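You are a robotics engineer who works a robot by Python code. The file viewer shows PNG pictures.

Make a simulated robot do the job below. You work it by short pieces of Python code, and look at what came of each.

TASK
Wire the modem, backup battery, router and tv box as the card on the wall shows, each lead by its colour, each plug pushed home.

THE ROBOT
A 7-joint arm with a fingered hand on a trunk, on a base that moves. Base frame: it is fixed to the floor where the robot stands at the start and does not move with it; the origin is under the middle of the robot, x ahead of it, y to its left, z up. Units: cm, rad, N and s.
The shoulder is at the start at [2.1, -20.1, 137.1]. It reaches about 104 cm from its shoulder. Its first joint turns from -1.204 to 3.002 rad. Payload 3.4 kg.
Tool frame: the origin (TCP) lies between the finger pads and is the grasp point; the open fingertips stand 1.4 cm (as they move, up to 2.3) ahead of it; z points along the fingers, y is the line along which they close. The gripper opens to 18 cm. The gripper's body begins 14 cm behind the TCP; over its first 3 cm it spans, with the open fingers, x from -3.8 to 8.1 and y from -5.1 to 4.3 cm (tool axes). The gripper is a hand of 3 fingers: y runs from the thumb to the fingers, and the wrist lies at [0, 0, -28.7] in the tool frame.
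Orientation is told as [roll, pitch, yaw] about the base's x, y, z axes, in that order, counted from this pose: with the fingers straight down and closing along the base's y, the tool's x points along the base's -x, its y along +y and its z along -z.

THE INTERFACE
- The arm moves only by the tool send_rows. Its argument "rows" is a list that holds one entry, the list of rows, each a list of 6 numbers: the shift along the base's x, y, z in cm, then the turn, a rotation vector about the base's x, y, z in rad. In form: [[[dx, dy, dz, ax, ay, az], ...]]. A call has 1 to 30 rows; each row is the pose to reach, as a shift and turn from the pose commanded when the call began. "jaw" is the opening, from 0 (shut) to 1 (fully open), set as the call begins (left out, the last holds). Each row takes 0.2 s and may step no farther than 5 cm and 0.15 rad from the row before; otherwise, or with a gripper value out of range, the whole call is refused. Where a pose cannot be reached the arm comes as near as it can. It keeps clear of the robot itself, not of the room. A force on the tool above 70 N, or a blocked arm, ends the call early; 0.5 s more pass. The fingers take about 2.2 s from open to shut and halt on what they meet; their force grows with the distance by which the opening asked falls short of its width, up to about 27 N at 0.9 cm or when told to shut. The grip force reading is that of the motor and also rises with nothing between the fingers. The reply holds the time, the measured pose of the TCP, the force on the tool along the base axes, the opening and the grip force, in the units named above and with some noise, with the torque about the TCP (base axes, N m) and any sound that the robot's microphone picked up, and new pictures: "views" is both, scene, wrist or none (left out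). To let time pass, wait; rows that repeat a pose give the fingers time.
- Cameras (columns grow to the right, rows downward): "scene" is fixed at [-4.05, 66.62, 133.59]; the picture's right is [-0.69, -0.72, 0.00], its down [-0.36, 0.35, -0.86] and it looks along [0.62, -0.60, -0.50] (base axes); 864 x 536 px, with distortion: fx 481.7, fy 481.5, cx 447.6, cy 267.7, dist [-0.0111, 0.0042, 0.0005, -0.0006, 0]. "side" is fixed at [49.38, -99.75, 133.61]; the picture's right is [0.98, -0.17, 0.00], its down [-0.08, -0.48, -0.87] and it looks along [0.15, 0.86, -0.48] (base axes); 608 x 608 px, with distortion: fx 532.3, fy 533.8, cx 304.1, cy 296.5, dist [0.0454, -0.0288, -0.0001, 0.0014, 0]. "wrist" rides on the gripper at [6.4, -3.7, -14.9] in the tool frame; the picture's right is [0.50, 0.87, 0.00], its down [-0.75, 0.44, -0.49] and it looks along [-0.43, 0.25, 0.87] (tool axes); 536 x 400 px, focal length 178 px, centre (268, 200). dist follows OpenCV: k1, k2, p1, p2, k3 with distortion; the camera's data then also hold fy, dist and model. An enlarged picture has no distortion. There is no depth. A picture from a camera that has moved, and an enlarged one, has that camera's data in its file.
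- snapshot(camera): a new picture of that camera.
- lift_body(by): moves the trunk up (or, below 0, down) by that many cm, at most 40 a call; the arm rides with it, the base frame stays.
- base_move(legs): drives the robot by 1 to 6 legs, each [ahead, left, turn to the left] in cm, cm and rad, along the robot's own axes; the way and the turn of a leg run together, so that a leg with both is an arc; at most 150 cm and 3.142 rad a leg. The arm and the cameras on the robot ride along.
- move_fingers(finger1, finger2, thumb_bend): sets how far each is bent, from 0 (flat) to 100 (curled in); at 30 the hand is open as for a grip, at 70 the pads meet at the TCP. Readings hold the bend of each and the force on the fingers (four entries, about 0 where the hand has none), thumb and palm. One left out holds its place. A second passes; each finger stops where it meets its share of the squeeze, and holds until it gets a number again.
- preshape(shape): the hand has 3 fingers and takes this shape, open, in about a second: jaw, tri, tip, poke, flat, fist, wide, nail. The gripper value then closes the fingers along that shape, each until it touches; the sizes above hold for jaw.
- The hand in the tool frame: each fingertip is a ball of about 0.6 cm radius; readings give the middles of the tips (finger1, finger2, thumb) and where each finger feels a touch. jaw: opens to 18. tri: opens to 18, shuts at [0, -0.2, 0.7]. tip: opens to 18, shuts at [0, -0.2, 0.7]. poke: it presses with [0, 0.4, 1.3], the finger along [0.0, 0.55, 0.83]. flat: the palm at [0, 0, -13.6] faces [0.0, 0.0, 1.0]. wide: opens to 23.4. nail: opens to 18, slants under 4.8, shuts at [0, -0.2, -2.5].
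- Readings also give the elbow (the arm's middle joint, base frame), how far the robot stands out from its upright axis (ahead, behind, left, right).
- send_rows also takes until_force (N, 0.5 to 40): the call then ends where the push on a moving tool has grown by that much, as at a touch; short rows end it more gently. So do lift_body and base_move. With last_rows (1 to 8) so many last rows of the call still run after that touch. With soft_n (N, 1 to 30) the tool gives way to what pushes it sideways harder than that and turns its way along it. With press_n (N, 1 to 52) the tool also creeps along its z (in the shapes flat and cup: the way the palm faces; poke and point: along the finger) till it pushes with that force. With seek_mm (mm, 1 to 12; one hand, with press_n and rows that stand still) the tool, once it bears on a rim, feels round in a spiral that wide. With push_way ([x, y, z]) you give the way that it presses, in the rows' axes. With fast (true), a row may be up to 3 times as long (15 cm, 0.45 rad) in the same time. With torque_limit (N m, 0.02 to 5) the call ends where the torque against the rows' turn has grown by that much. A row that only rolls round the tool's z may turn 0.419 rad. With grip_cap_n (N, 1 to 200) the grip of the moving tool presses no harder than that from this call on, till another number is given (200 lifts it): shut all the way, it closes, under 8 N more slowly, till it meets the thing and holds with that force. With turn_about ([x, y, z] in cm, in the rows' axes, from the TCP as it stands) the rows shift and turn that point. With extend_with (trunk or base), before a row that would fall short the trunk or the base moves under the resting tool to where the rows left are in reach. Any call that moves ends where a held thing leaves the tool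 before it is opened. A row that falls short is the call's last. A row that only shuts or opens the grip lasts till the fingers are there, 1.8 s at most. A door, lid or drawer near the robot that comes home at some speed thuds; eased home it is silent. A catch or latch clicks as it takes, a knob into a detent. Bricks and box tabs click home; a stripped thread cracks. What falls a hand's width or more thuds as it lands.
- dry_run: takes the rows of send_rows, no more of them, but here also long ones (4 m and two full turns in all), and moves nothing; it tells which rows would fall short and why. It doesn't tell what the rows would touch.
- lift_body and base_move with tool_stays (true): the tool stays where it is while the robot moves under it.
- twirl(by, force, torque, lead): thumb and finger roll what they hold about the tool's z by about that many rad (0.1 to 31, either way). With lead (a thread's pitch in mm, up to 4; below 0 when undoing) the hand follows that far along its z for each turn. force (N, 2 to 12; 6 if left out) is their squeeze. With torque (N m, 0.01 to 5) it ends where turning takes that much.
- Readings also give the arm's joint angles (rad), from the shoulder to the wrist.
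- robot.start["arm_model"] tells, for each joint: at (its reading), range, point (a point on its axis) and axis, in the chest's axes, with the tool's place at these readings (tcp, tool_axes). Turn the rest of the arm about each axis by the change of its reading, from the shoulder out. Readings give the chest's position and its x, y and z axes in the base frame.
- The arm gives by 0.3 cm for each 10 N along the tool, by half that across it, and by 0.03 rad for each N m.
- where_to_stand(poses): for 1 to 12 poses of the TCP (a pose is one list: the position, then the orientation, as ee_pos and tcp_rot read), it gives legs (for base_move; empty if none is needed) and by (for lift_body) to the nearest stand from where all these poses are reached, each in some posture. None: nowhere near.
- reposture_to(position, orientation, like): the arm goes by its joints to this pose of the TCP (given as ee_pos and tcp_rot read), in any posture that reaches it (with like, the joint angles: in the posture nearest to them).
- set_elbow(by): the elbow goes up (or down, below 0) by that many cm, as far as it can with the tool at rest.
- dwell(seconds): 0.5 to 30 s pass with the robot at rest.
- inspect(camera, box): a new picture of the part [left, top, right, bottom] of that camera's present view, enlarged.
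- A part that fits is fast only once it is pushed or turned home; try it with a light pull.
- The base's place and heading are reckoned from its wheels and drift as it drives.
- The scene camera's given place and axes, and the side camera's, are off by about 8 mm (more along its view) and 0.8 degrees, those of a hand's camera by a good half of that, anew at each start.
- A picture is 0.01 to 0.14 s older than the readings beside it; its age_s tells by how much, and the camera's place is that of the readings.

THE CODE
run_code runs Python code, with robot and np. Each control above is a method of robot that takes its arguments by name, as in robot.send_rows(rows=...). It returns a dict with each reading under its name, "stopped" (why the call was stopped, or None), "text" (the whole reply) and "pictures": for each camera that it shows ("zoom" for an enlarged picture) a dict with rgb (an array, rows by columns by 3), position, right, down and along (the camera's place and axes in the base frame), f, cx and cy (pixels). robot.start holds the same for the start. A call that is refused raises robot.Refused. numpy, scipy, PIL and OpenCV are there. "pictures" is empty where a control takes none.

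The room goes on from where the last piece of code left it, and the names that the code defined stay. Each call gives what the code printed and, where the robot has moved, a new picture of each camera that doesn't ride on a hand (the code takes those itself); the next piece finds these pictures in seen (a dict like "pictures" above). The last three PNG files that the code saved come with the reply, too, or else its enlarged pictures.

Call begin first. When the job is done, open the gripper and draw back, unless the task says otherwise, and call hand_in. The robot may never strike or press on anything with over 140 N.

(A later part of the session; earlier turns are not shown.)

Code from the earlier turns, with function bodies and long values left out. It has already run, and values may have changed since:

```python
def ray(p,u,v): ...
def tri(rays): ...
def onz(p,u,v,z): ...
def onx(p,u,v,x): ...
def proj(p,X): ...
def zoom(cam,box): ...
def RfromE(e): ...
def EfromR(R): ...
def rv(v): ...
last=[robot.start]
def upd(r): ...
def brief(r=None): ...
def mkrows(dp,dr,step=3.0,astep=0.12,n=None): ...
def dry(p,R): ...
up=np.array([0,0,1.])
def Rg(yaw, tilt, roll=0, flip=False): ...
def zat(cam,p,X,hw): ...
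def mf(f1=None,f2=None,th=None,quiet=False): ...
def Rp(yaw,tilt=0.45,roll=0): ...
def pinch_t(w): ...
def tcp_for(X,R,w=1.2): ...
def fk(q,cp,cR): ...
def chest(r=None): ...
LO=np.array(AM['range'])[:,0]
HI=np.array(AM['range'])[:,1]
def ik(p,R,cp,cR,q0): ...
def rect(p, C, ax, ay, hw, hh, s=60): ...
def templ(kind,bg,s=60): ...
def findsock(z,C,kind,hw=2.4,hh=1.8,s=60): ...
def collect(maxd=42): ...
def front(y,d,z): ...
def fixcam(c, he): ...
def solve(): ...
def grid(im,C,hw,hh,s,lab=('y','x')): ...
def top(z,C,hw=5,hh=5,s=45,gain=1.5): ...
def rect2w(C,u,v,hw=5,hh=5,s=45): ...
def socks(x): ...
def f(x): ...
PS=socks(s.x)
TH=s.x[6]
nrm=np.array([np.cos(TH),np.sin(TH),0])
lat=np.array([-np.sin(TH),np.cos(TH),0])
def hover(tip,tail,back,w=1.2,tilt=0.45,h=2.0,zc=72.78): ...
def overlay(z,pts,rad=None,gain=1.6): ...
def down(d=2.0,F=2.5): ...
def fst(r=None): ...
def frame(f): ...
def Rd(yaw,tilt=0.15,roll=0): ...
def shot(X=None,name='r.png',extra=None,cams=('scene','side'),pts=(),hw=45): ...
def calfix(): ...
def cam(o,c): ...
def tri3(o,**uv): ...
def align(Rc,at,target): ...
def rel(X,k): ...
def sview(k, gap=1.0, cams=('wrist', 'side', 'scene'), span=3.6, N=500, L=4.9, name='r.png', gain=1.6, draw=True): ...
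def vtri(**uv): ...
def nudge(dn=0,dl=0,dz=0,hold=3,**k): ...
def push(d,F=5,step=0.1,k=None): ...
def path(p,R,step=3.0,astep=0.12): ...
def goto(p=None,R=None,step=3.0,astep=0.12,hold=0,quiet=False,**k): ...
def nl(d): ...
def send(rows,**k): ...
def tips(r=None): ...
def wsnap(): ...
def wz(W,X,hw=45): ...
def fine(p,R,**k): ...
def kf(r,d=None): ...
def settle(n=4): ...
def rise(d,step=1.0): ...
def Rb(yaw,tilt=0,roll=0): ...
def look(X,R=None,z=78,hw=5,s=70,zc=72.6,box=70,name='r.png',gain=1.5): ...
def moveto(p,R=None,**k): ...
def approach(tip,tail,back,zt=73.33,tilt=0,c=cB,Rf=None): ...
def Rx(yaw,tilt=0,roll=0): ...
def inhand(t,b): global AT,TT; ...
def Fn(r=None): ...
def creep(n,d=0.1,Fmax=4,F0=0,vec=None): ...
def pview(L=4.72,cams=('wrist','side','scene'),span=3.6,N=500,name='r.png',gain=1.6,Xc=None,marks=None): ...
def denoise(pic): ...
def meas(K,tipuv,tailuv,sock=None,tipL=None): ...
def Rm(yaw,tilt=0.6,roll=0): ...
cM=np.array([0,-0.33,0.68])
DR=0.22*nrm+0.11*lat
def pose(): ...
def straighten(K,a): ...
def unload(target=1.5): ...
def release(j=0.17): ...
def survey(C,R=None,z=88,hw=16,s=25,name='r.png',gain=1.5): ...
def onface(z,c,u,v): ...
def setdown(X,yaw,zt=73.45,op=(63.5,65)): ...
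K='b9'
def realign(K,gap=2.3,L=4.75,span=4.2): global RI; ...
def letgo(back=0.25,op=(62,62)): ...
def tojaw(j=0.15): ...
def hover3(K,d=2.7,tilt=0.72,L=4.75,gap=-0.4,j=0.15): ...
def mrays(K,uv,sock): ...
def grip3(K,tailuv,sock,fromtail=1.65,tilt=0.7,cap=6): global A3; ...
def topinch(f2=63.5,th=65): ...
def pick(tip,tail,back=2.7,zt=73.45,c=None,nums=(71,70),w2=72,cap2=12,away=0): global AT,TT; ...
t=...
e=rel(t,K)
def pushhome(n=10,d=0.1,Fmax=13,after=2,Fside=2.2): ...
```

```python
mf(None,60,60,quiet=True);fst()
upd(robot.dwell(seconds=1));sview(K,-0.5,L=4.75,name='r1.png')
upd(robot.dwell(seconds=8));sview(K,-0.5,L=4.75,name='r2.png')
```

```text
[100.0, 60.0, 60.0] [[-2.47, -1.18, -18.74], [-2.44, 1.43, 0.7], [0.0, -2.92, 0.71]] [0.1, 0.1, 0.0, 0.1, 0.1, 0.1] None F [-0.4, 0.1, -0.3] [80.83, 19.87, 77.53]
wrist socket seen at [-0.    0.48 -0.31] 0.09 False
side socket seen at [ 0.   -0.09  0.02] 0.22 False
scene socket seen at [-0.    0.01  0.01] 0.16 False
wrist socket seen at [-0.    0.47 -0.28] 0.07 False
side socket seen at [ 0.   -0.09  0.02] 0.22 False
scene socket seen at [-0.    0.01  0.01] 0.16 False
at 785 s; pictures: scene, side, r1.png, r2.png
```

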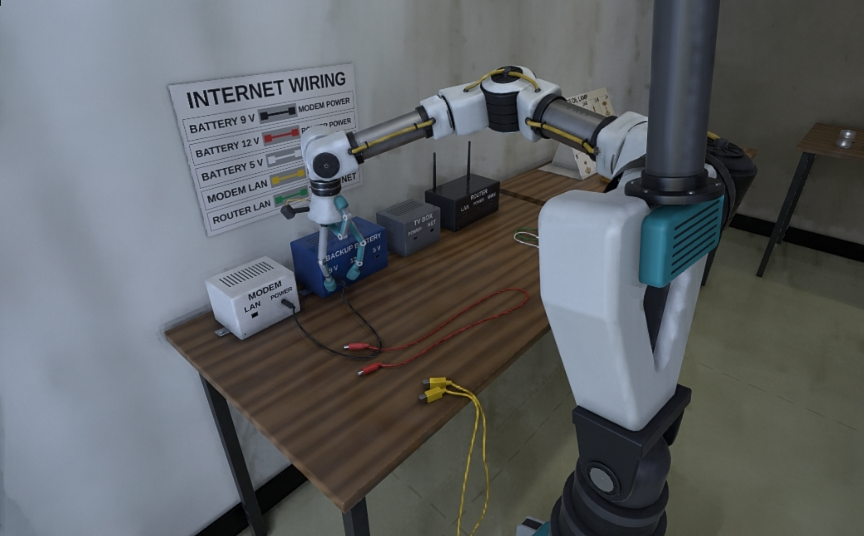

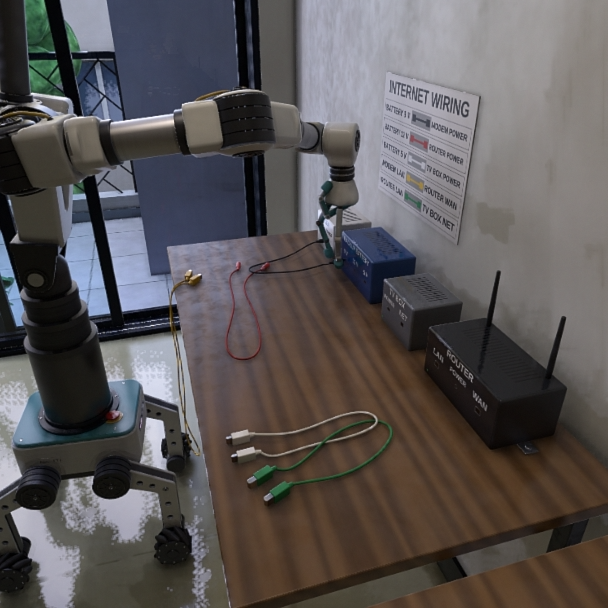

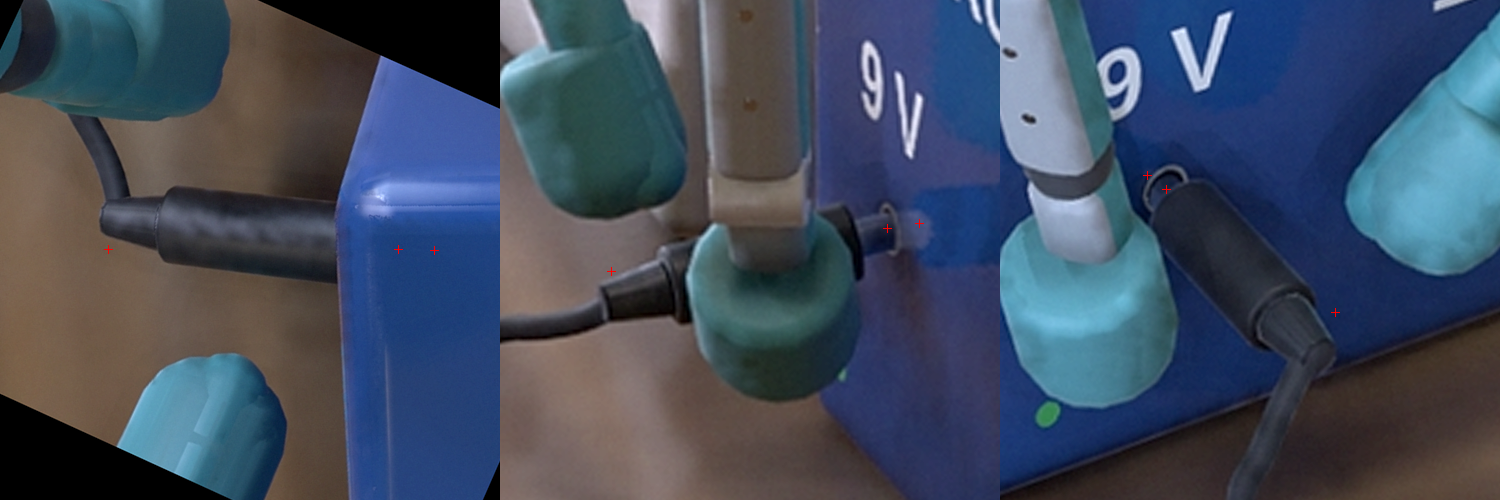

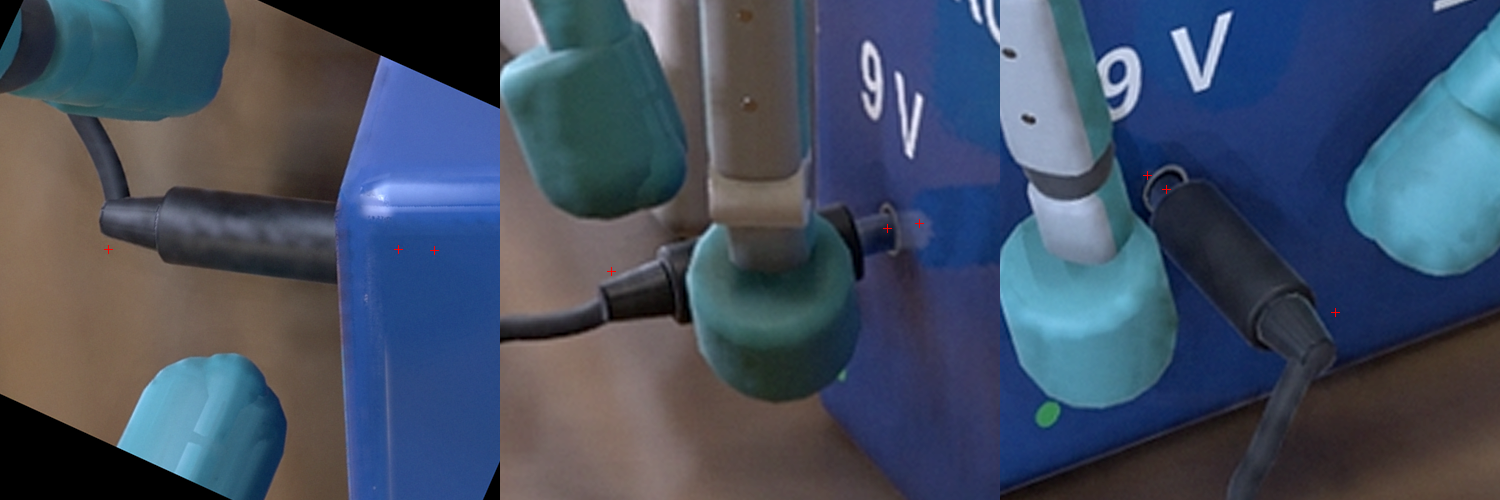

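```python
b,e=tri(mrays(K,dict(wrist=(101,217),side=(604,304),scene=(1320,357)),dict(side=(890,229),scene=(1164,190))));a=PS[K]-b;L=np.linalg.norm(a);a/=L;A3=a
print(rel(b,K),e,L,np.degrees([np.arctan2(a@lat,a@nrm),np.arcsin(a[2])]))
cT=np.array([-0.52,-0.05,0.8])
R=rv(np.cross(nrm,a))@Rb(TH,0.0);G=b+0.68*a
moveto(pose()[0]+[0,0,1.5],None,step=0.7)
mf(None,63.5,65,quiet=True);send([[0]*6],grip_cap_n=6)
moveto(G-R@cT+[0,0,1.6],R,step=0.7,astep=0.06);moveto(G-R@cT,R,step=0.4,hold=1);fst()
sview(K,-0.4,L=4.75,name='r1.png',draw=False)
mf(None,72,70,quiet=True);fst();upd(robot.dwell(seconds=1));fst();print(Fn())
sview(K,-0.4,L=4.75,name='r2.png',draw=False)
```

```text
[-4.39  0.29 -0.57] [0.11, 0.09, 0.04] 4.435818474473151 [-3.74  7.37]
t 786.1 p [80.81, 19.92, 78.99] e [0.012, 0.017, -2.454] F [0.2, -0.4, 0.2] w 18.13 gf 0.1 ff [0.0, 0.1, 0.0, 0.1, 0.0, 0.1] stop None
t 788.9 p [78.77, 19.75, 78.58] e [0.059, 0.113, -2.599] F [0.7, 0.4, 0.6] w 18.08 gf 0.0 ff [0.0, 0.0, 0.0, 0.0, 0.0, 0.0] stop None
t 790.0 p [78.88, 19.67, 77.11] e [0.056, 0.113, -2.605] F [0.4, 0.3, -0.3] w 18.08 gf 0.0 ff [0.1, 0.0, 0.1, 0.1, 0.0, 0.0] stop None
   [100.0, 63.0, 65.0] [[-2.47, -1.18, -18.74], [-2.05, 1.05, 0.66], [0.04, -1.6, 0.75]] [0.1, 0.0, 0.1, 0.1, 0.0, 0.0] None F [0.4, 0.3, -0.3] [78.88, 19.67, 77.11]
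wrist socket seen at [-0.    0.58  0.51] 0.14 False
side socket seen at [-0.   -0.1   0.03] 0.26 False
scene socket seen at [ 0.    0.55 -0.68] 0.1 False
   [100.0, 67.0, 70.0] [[-2.47, -1.18, -18.74], [-1.11, 0.51, 0.74], [-0.03, -0.79, 0.84]] [0.0, 2.3, 0.0, 0.0, 2.4, 0.0] [None, [-0.81, 0.28, 0.84], [0.07, -0.35, 0.98]] F [-2.3, -0.1, -0.6] [78.77, 19.8, 77.03]
   [100.0, 67.0, 70.0] [[-2.47, -1.18, -18.74], [-1.12, 0.73, 0.73], [0.01, -0.72, 0.69]] [0.0, 2.8, 0.0, 0.0, 3.2, 0.1] [None, [-0.79, 0.32, 0.85], [0.11, -0.19, 0.91]] F [-3.0, 0.4, 0.1] [78.74, 19.83, 77.01]
[-2.53  0.68  0.16]
wrist socket seen at [-0.   -0.4  -0.54] 0.15 False
side socket seen at [-0.   -0.09  0.02] 0.31 False
scene socket seen at [-0.    0.6   0.08] 0.14 False
at 793 s; pictures: scene, side, r1.png, r2.png
```

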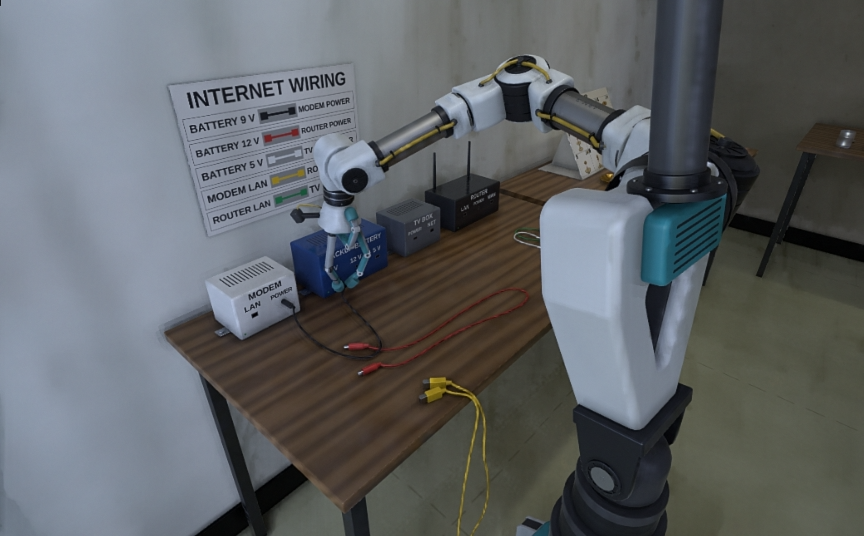

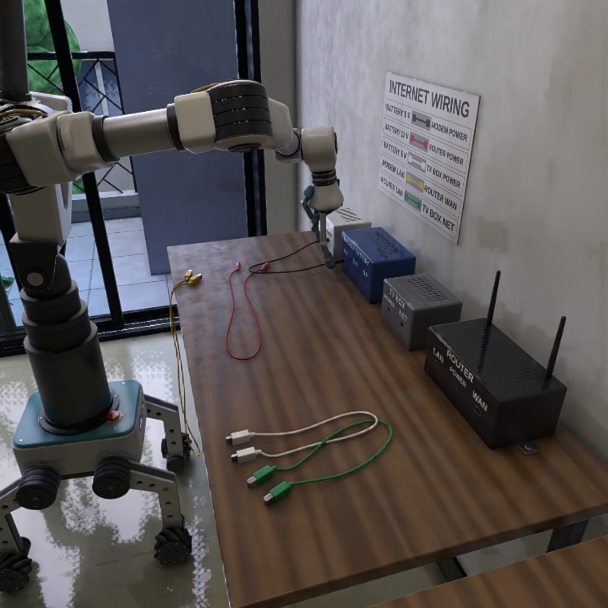

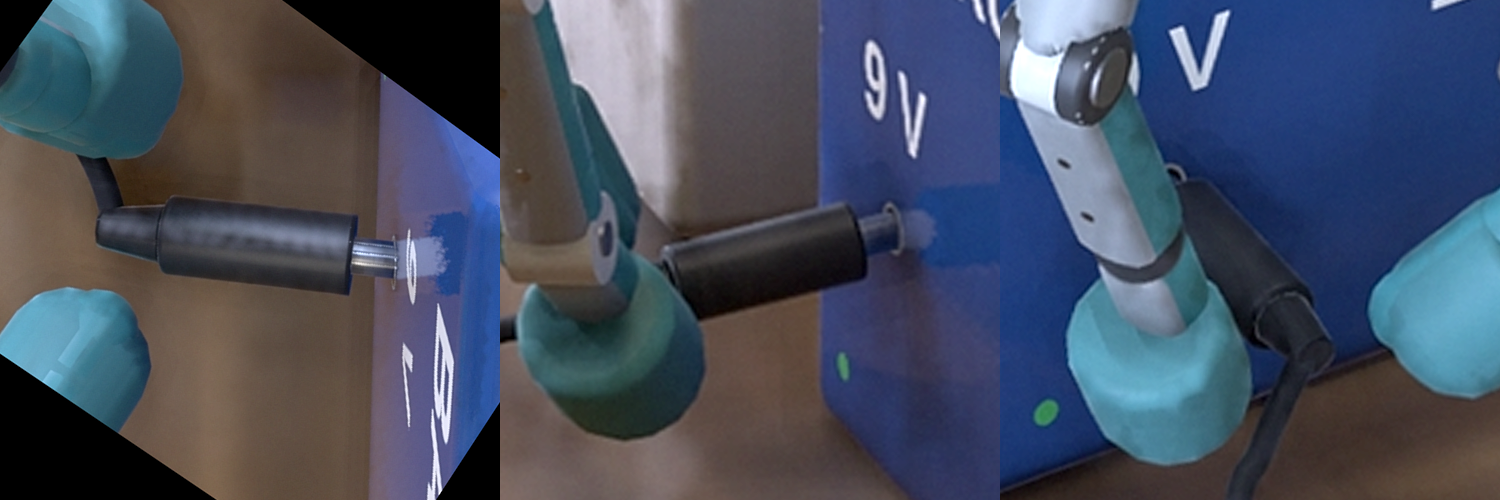

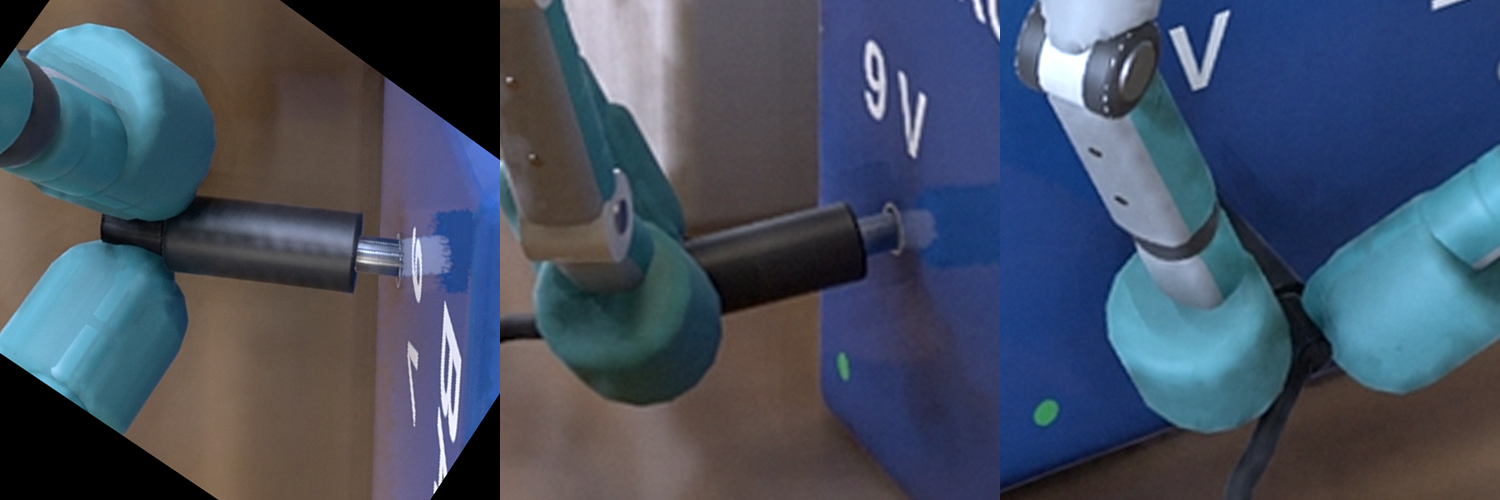

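```python
straighten(K,A3);print(Fn())
send([[0]*6]*2,grip_cap_n=16);mf(None,76,None,quiet=True);fst();upd(robot.dwell(seconds=1));fst();print(Fn())
sview(K,-0.5,L=4.75,name='r1.png',draw=False)
pushhome(12,0.1,13,2);sview(K,-0.8,L=4.75,name='r2.png',draw=False)
```

```text
t 795.2 p [78.75, 19.61, 77.64] e [0.001, -0.001, -2.539] F [-3.1, 0.3, 0.3] w 18.04 gf 2.4 ff [0.0, 2.5, 0.1, 0.0, 3.2, 0.0] stop None
[-2.18  0.43 -0.14]
   [100.0, 71.0, 69.0] [[-2.47, -1.18, -18.74], [-0.25, 0.15, 0.42], [-0.01, -0.77, 0.67]] [0.0, 2.6, 0.0, 0.0, 0.1, 0.0] [None, [-0.11, -0.03, 0.91], None] F [-0.3, -0.7, 0.6] [78.78, 19.43, 77.59]
   [100.0, 71.0, 69.0] [[-2.47, -1.18, -18.74], [-0.25, 0.15, 0.42], [-0.01, -0.77, 0.67]] [0.0, 2.7, 0.1, 0.1, 0.0, 0.0] [None, [-0.07, 0.06, 0.87], None] F [-1.4, -1.0, 1.5] [78.78, 19.45, 77.57]
[-1.7  -1.15  1.38]
wrist socket seen at [0.   0.08 0.77] 0.14 False
side socket seen at [ 0.   -0.08  0.02] 0.32 False
scene socket seen at [ 0.   -0.25 -0.19] 0.15 False
0.1 F [-1.23 -0.42  1.52] [[-0.19, 0.23, 0.31], [-0.04, -0.77, 0.77]] [0.1, 0.1, 0.0]  
0.2 F [-1.09 -0.48  1.11] [[-0.19, 0.23, 0.31], [-0.04, -0.77, 0.77]] [0.0, 0.0, 0.1]  
0.3 F [-1.3  -0.52  2.06] [[-0.19, 0.13, 0.35], [-0.04, -0.77, 0.77]] [0.1, 3.5, 0.0]  
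0.4 F [-1.4  -0.22  2.62] [[-0.19, 0.13, 0.35], [-0.04, -0.77, 0.77]] [0.1, 3.4, 0.0]  
wrist socket seen at [ 0.   -0.6   0.77] 0.05 False
side socket seen at [-0.   -0.1   0.03] 0.31 False
scene socket seen at [-0.   -0.02  0.01] 0.15 False
at 802 s; pictures: scene, side, r1.png, r2.png
```

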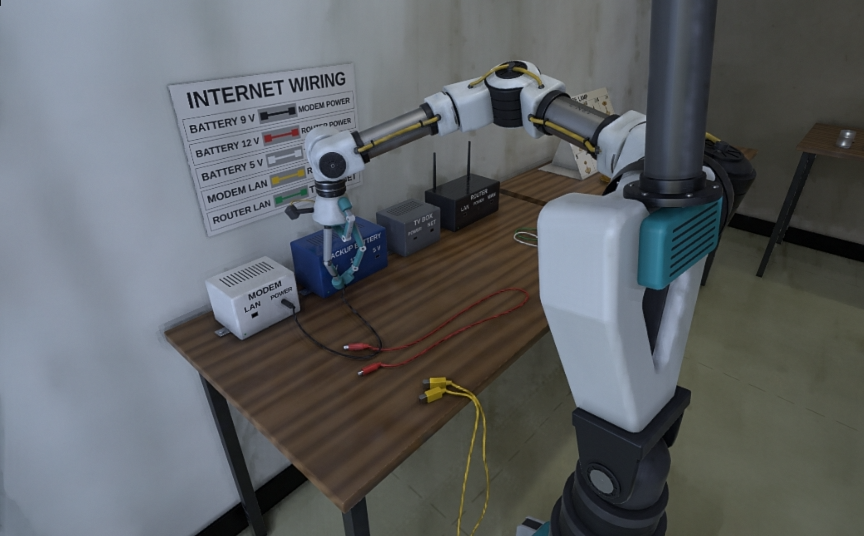

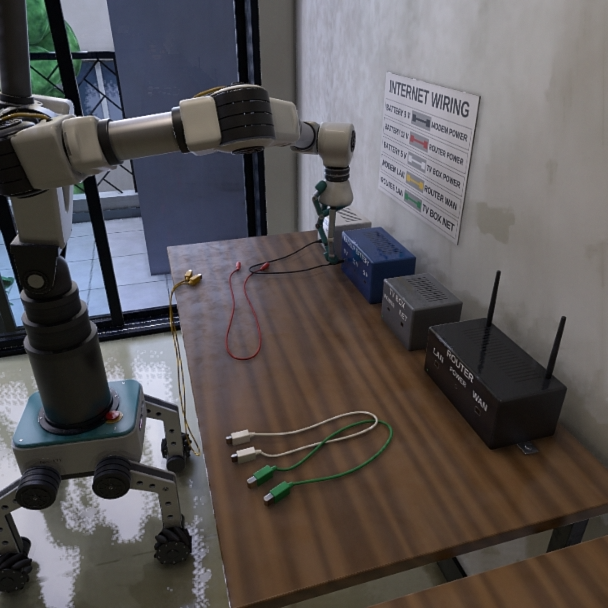

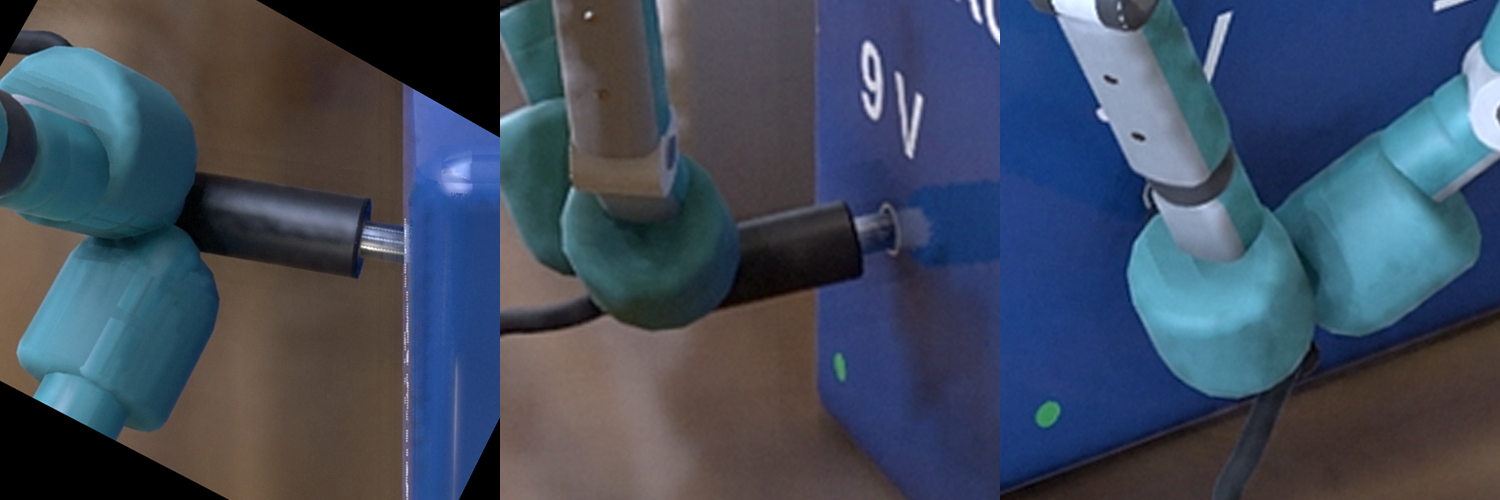

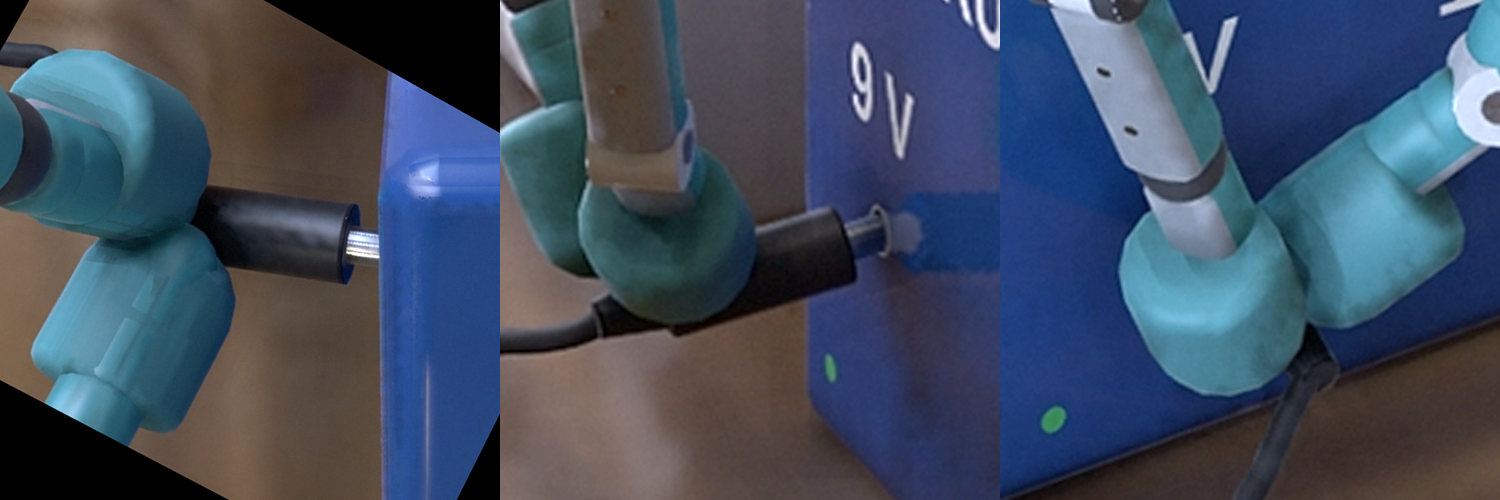

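```python
import inspect
K='b9'
moveto(pose()[0]+[0,0,0.6],None,step=0.2);fst()
mf(None,60,60,quiet=True);fst()
moveto(pose()[0]+[0,0,3]-0.3*nrm,None,step=0.7)
sview(K,-0.35,L=4.75)
```

```text
t 803.3 p [79.2, 19.65, 78.02] e [0.001, 0.001, -2.538] F [-0.3, -0.3, 0.5] w 18.13 gf 0.1 ff [0.0, 0.0, 0.1, 0.0, 0.1, 0.0] stop None
   [100.0, 72.0, 70.0] [[-2.47, -1.18, -18.74], [-0.09, 0.08, 0.31], [-0.04, -0.77, 0.77]] [0.0, 0.0, 0.1, 0.0, 0.1, 0.0] None F [-0.3, -0.3, 0.5] [79.2, 19.65, 78.02]
   [100.0, 60.0, 60.0] [[-2.47, -1.18, -18.74], [-2.44, 1.42, 0.77], [-0.03, -2.8, 0.76]] [0.0, 0.0, 0.1, 0.0, 0.0, 0.0] None F [-0.1, -0.8, -0.1] [79.21, 19.65, 78.04]
t 805.7 p [79.06, 19.61, 81.16] e [0.001, 0.001, -2.538] F [-0.8, 0.2, 0.4] w 18.12 gf 0.1 ff [0.1, 0.0, 0.0, 0.0, 0.1, 0.0] stop None
wrist socket seen at [0.   0.07 0.78] 0.06 False
side socket seen at [ 0.   -0.08  0.02] 0.31 False
scene socket seen at [-0.    0.23 -0.18] 0.07 False
at 806 s; pictures: scene, side, r.png
```

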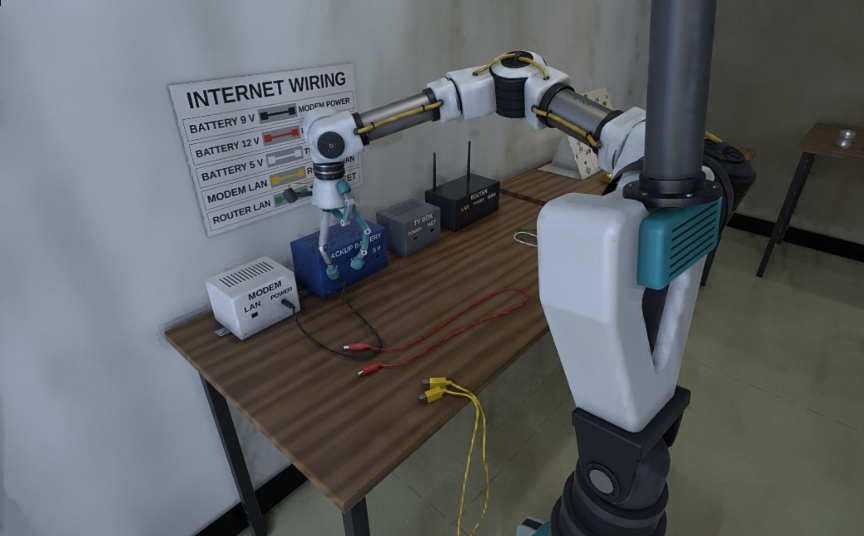

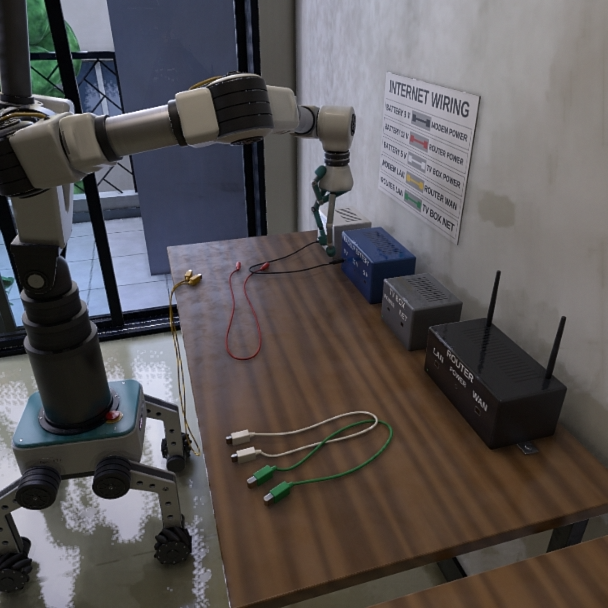

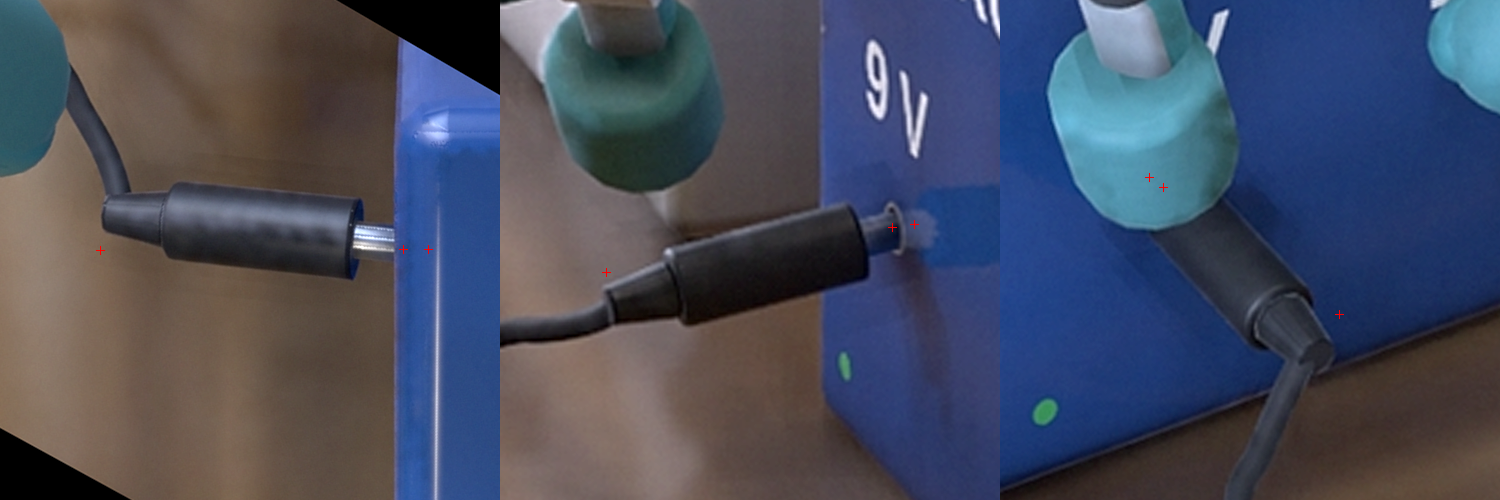

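```python
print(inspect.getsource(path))
r=last[0];cp=np.array(r['chest position']);cR=np.array(r['chest axes']).T;q0=np.array(r['joint angles'])
print(LO,HI,q0)
for k in ['b9','b12','b5','modemLAN','tvP']:
  for t in (0.5,0.7):
    R=Rx(TH,t);p=PS[k]-2.7*nrm+DR
    q,e=ik(p,R,cp,cR,q0);print(k,t,q,round(e,3),EfromR(R))
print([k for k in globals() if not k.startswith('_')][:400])
```

```text
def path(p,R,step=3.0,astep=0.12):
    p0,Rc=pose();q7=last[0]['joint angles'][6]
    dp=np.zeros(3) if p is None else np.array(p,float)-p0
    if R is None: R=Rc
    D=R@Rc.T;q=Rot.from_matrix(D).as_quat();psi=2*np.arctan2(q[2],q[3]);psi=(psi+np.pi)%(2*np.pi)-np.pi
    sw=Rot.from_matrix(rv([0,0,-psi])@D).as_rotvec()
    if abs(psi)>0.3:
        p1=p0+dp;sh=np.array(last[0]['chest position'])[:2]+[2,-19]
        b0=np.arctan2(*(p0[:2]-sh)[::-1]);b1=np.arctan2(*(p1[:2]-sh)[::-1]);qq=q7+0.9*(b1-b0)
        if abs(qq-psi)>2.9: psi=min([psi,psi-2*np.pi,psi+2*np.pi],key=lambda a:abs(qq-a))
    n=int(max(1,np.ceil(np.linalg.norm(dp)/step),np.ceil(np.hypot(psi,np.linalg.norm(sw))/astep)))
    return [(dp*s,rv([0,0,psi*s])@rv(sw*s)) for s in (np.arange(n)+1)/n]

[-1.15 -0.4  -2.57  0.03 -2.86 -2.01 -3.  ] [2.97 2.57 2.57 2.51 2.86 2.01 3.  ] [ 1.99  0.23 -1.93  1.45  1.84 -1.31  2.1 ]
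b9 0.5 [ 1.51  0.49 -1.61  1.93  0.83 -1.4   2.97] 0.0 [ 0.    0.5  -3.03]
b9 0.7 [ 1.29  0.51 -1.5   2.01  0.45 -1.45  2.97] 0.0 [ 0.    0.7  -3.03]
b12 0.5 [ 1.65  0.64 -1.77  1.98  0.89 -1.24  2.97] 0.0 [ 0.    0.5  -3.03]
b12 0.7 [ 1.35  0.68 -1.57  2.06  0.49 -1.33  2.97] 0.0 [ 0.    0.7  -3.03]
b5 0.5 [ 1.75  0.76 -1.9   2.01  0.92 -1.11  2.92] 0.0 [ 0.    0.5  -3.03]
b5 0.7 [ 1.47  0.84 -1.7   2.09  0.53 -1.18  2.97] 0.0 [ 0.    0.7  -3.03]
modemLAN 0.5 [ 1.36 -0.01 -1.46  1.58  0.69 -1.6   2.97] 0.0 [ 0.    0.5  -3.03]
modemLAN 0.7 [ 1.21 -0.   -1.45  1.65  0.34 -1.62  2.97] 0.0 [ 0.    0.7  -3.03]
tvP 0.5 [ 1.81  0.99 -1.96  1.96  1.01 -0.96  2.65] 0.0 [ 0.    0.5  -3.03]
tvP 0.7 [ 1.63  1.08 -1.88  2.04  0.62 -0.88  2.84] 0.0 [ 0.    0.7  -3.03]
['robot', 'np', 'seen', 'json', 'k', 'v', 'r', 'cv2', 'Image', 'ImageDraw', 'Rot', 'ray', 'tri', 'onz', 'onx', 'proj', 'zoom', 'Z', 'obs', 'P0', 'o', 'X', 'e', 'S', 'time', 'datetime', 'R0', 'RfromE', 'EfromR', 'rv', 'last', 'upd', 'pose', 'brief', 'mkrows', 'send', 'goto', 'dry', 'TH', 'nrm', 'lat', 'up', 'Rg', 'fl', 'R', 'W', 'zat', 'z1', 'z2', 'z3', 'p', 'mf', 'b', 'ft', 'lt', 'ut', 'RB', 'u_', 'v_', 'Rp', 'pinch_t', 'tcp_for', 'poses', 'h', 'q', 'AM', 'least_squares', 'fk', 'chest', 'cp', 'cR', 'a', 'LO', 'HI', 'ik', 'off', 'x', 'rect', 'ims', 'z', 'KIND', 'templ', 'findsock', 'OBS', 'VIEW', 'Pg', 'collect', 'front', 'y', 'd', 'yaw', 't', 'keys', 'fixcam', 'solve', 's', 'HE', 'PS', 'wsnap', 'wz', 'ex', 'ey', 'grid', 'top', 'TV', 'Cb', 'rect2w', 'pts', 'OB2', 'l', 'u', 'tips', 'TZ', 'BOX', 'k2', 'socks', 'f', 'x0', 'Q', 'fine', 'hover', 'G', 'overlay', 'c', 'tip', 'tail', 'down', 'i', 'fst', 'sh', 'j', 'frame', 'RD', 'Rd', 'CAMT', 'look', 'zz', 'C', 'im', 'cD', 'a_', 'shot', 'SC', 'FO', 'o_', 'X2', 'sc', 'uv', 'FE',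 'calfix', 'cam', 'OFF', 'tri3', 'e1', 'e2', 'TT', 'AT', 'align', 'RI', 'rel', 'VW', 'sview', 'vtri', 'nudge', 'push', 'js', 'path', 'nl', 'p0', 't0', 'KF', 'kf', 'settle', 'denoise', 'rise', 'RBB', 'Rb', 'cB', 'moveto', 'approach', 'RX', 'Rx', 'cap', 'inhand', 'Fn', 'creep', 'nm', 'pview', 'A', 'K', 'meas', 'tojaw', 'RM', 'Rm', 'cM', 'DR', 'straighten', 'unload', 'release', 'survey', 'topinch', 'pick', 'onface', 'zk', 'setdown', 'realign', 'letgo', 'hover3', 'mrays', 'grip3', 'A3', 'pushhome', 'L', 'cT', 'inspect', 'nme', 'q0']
at 806 s; pictures: none, as the robot has not moved
```

```python
moveto(pose()[0]+[0,0,5]-10*nrm,None,step=2)
tojaw(0.15)
R=Rx(TH,0.65);G=PS[K]-2.7*nrm-[0,0,0.25]
moveto(G-R@cM+[0,0,7]-5*nrm,R);print(last[0]['joint angles'],EfromR(R),last[0]['elbow'])
settle(2)
print(last[0]['joint angles'],last[0]['tcp_rot'])
```

```text
t 808.1 p [68.93, 18.58, 86.08] e [0.001, 0.001, -2.539] F [0.0, -0.1, 0.3] w 18.12 gf 0.0 ff [0.0, 0.0, 0.1, 0.0, 0.0, 0.1] stop None
   [64.0, 64.0, 64.0] [[1.66, 0.99, 0.71], [-1.75, 0.98, 0.77], [0.03, -1.95, 0.66]] [0.1, 0.0, 0.0, 0.1, 0.0, 0.0] None F [-0.8, 0.4, -0.5] [68.95, 18.59, 86.09]
t 815.1 p [74.16, 18.51, 83.97] e [-0.006, 0.651, -3.038] F [0.0, -0.5, 0.2] w 2.66 gf 0.1 ff [0.0, 0.1, 0.1, 0.1, 0.1, 0.1] stop None
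[1.372, 0.525, -1.428, 2.208, 0.63, -1.665, 3.019] [ 0.    0.65 -3.03] [50.22, -18.38, 98.7]
[1.312, 0.508, -1.363, 2.204, 0.602, -1.703, 2.971] [-0.004, 0.651, -3.037]
at 816 s; pictures: scene, side
```

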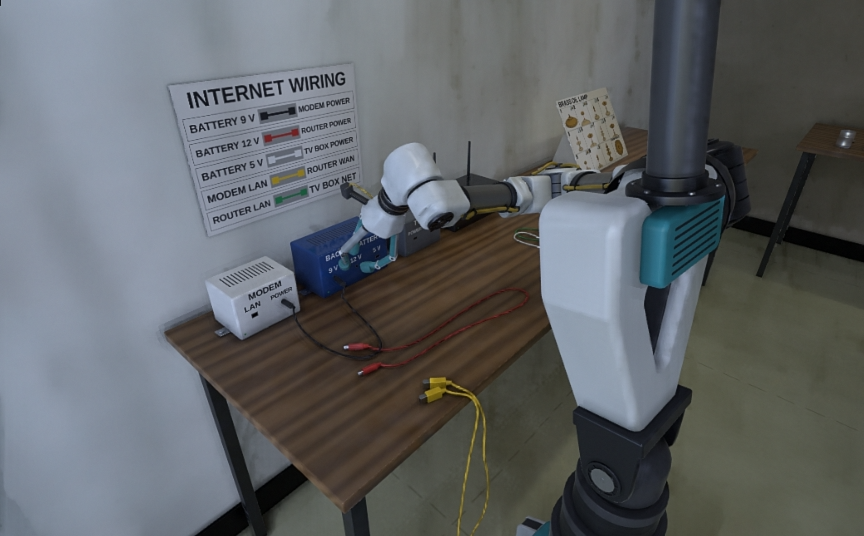

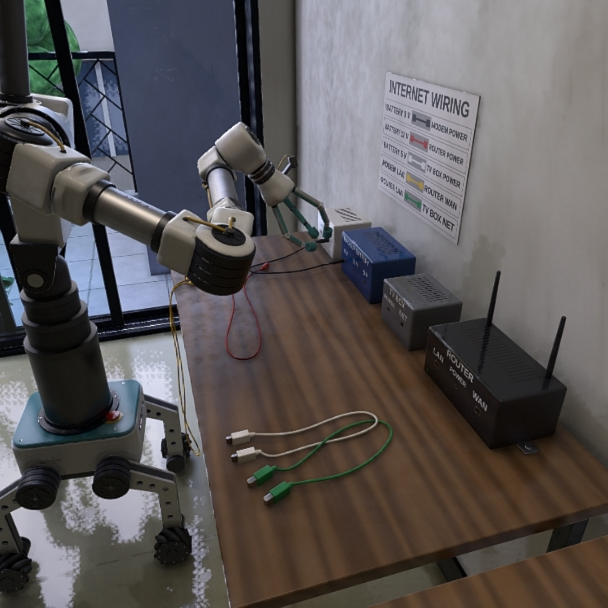

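```python
moveto(G-R@cM+[0,0,3.0]-0.8*nrm,R,step=1);settle(2);print(last[0]['joint angles'],last[0]['elbow'])
sview(K,-0.35,L=4.75)
```

```text
t 818.1 p [78.32, 18.9, 79.92] e [-0.004, 0.65, -3.037] F [0.1, 0.0, 0.3] w 2.66 gf 0.1 ff [0.0, 0.0, 0.0, 0.0, 0.0, 0.1] stop None
[1.155, 0.435, -1.258, 2.037, 0.471, -1.644, 2.808] [48.48, -14.92, 91.38]
wrist socket seen at [ 0.   -0.15 -0.21] 0.35 False
side socket seen at [ 0.   -0.08  0.02] 0.28 False
scene socket seen at [-0.   -0.39  0.51] 0.08 False
at 820 s; pictures: scene, side, r.png
```

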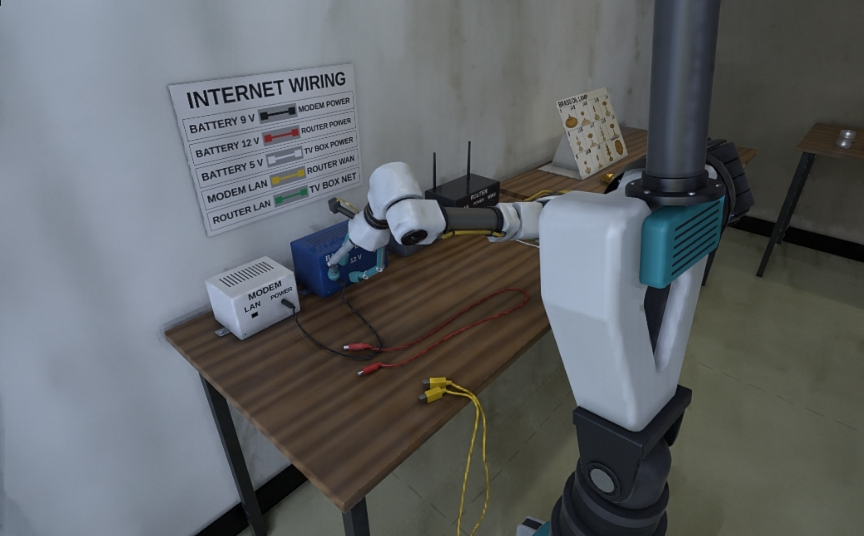

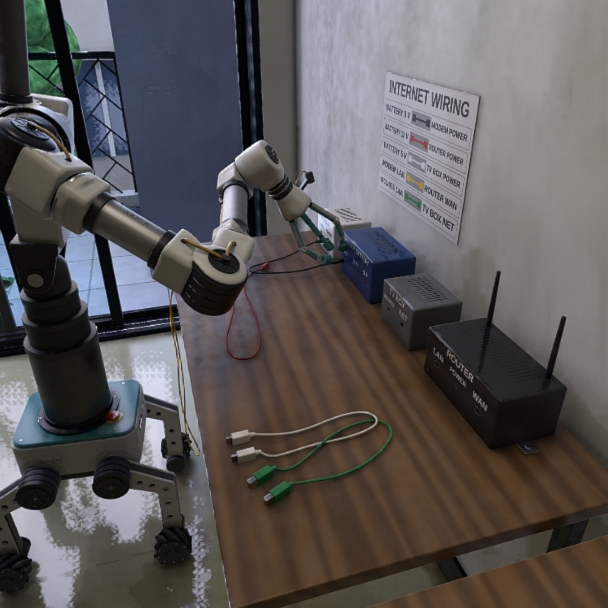

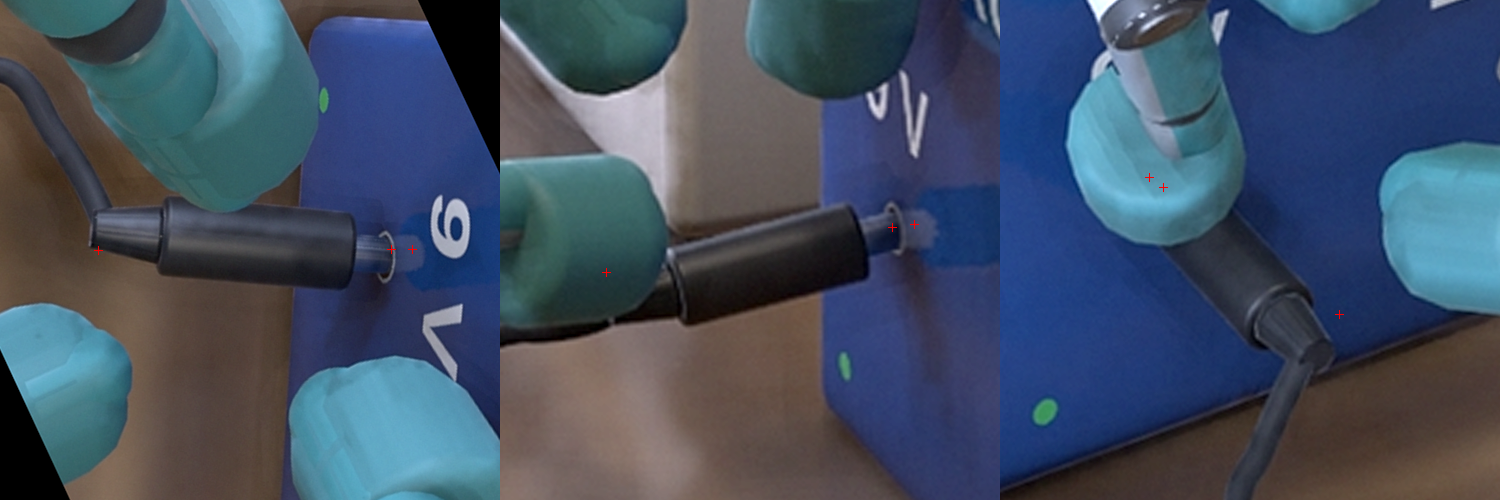

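```python
def grip3(K,tailuv,sock,fromtail=1.65,tilt=0.7,cap=6,Rf=None,b=None,dz=0):
    global A3
    Rf=Rf or Rm;e=None
    if b is None: b,e=tri(mrays(K,tailuv,sock))
    a=(PS[K]-b);L=np.linalg.norm(a);a/=L;A3=a
    print('tail',rel(b,K),e,'out',round(L,2),np.degrees([np.arctan2(a@lat,a@nrm),np.arcsin(a[2])]))
    R=rv(np.cross(nrm,a))@Rf(TH,tilt);G=b+fromtail*a+[0,0,dz]
    moveto(G-R@cM+[0,0,2.2]-0.4*nrm,R,step=0.7,astep=0.08);moveto(G-R@cM,R,step=0.4,hold=1);fst();print(last[0]['elbow'],last[0]['joint angles'])
    if cap: r=send([[0]*6]*4,jaw=0.0,grip_cap_n=cap);fst();print(Fn())
grip3(K,dict(wrist=(93,228),side=(608,307),scene=(1318,357)),dict(wrist=(384,257),side=(893,228)),tilt=0.6,cap=0,Rf=Rx)
sview(K,-0.35,L=4.75)
```

```text
tail [-4.28  0.29 -0.68] [0.02, 0.01, 0.02] out 4.34 [-3.82  9.07]
t 820.8 p [78.6, 19.28, 78.85] e [0.0, 0.757, -3.101] F [-0.3, 0.6, 0.5] w 2.66 gf 0.0 ff [0.0, 0.0, 0.1, 0.0, 0.0, 0.0] stop None
t 822.5 p [79.01, 19.12, 76.5] e [-0.006, 0.752, -3.103] F [-0.1, -0.3, -0.3] w 2.66 gf 0.0 ff [0.0, 0.0, 0.0, 0.0, 0.0, 0.0] stop None
   [64.0, 64.0, 64.0] [[1.66, 0.99, 0.71], [-1.75, 0.98, 0.77], [0.03, -1.95, 0.66]] [0.0, 0.0, 0.0, 0.0, 0.0, 0.0] None F [-0.1, -0.3, -0.3] [79.01, 19.12, 76.5]
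[43.77, -11.59, 83.79] [0.908, 0.333, -1.131, 1.969, 0.138, -1.625, 2.702]
wrist socket seen at [ 0.    0.03 -0.28] 0.27 False
side socket seen at [0.   0.38 0.77] 0.14 False
scene socket seen at [-0.   -0.42 -0.8 ] 0.18 False
at 823 s; pictures: scene, side, r.png
```

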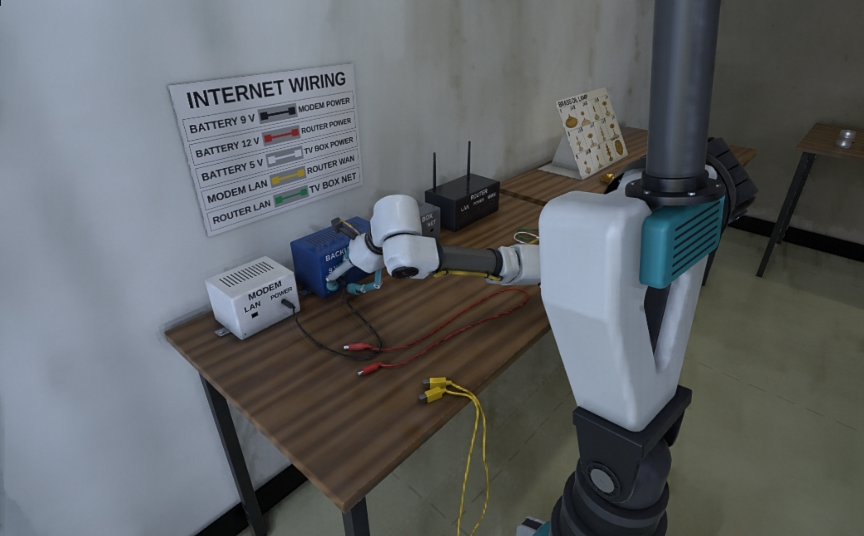

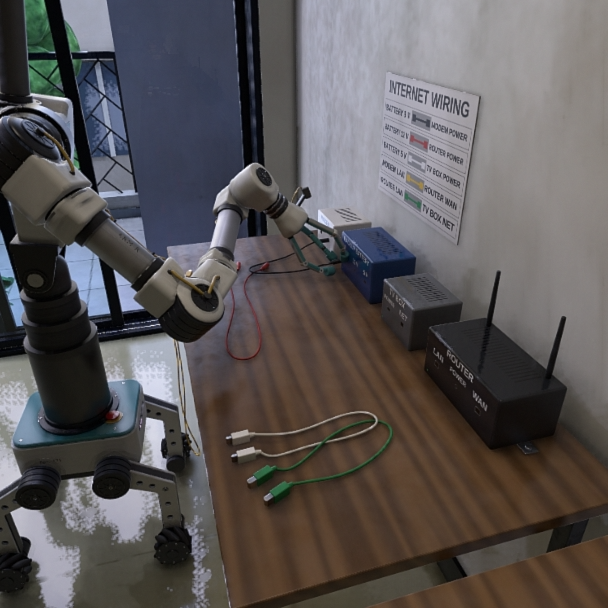

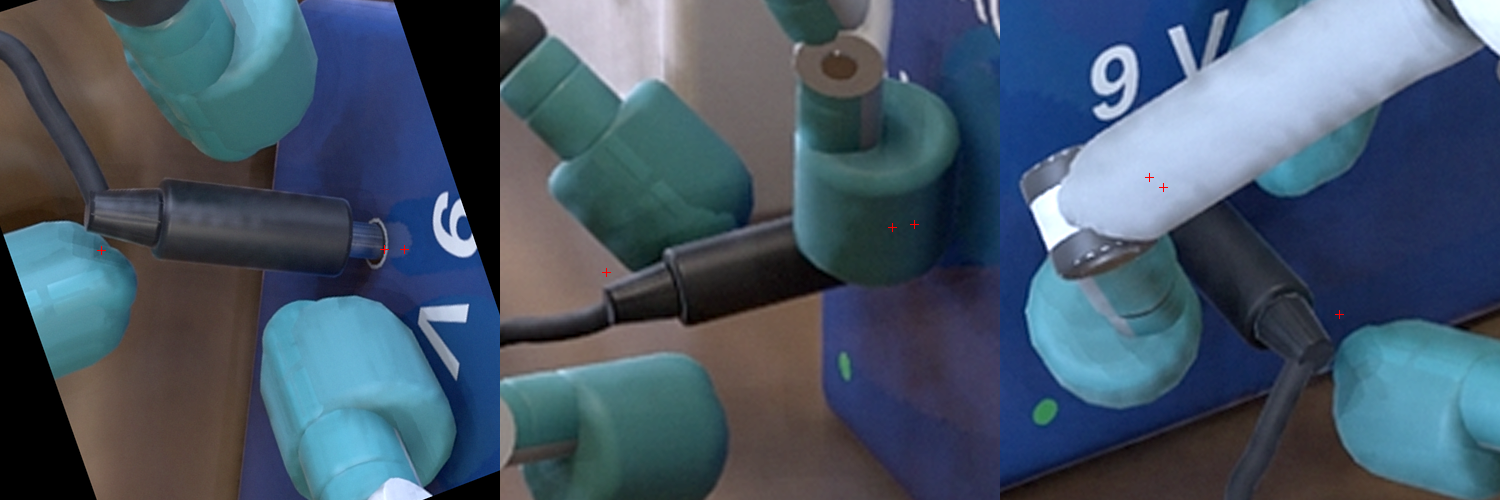

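```python
r=upd(robot.set_elbow(by=8));kf(r,np.zeros(3));brief();print(r['elbow'],r['joint angles'])
pg=PS[K]+(-4.28*nrm+0.29*lat-0.68*up)+1.65*A3-pose()[1]@cM
print(pose()[0]-pg)
r=send([[0]*6]*4,jaw=0.0,grip_cap_n=6);fst();print(Fn(),r['elbow'])
sview(K,-0.35,L=4.75)
```

```text
t 824.2 p [79.02, 19.08, 76.48] e [-0.005, 0.755, -3.103] F [0.0, -0.2, 0.0] w 2.66 gf 0.1 ff [0.0, 0.0, 0.1, 0.0, 0.0, 0.0] stop None
[47.85, -15.42, 91.39] [1.164, 0.456, -1.424, 2.0, 0.302, -1.548, 2.974]
[ 0.01 -0.04 -0.07]
   [68.0, 68.0, 67.0] [[1.02, 0.58, 0.71], [-0.91, 0.7, 0.62], [-0.02, -1.16, 0.67]] [4.9, 4.8, 0.0, 0.0, 7.4, 0.0] [[0.94, 0.26, 1.09], [-0.66, 0.32, 0.5], [0.04, -0.77, 0.68]] F [0.5, 0.2, 2.0] [79.02, 19.07, 76.52]
[-0.06  0.05  0.58] [48.0, -15.77, 91.4]
wrist socket seen at [-0.    0.02 -0.29] 0.36 False
side socket seen at [0.   0.21 0.75] 0.11 False
scene socket seen at [ 0.    0.56 -0.8 ] 0.17 False
at 827 s; pictures: scene, side, r.png
```

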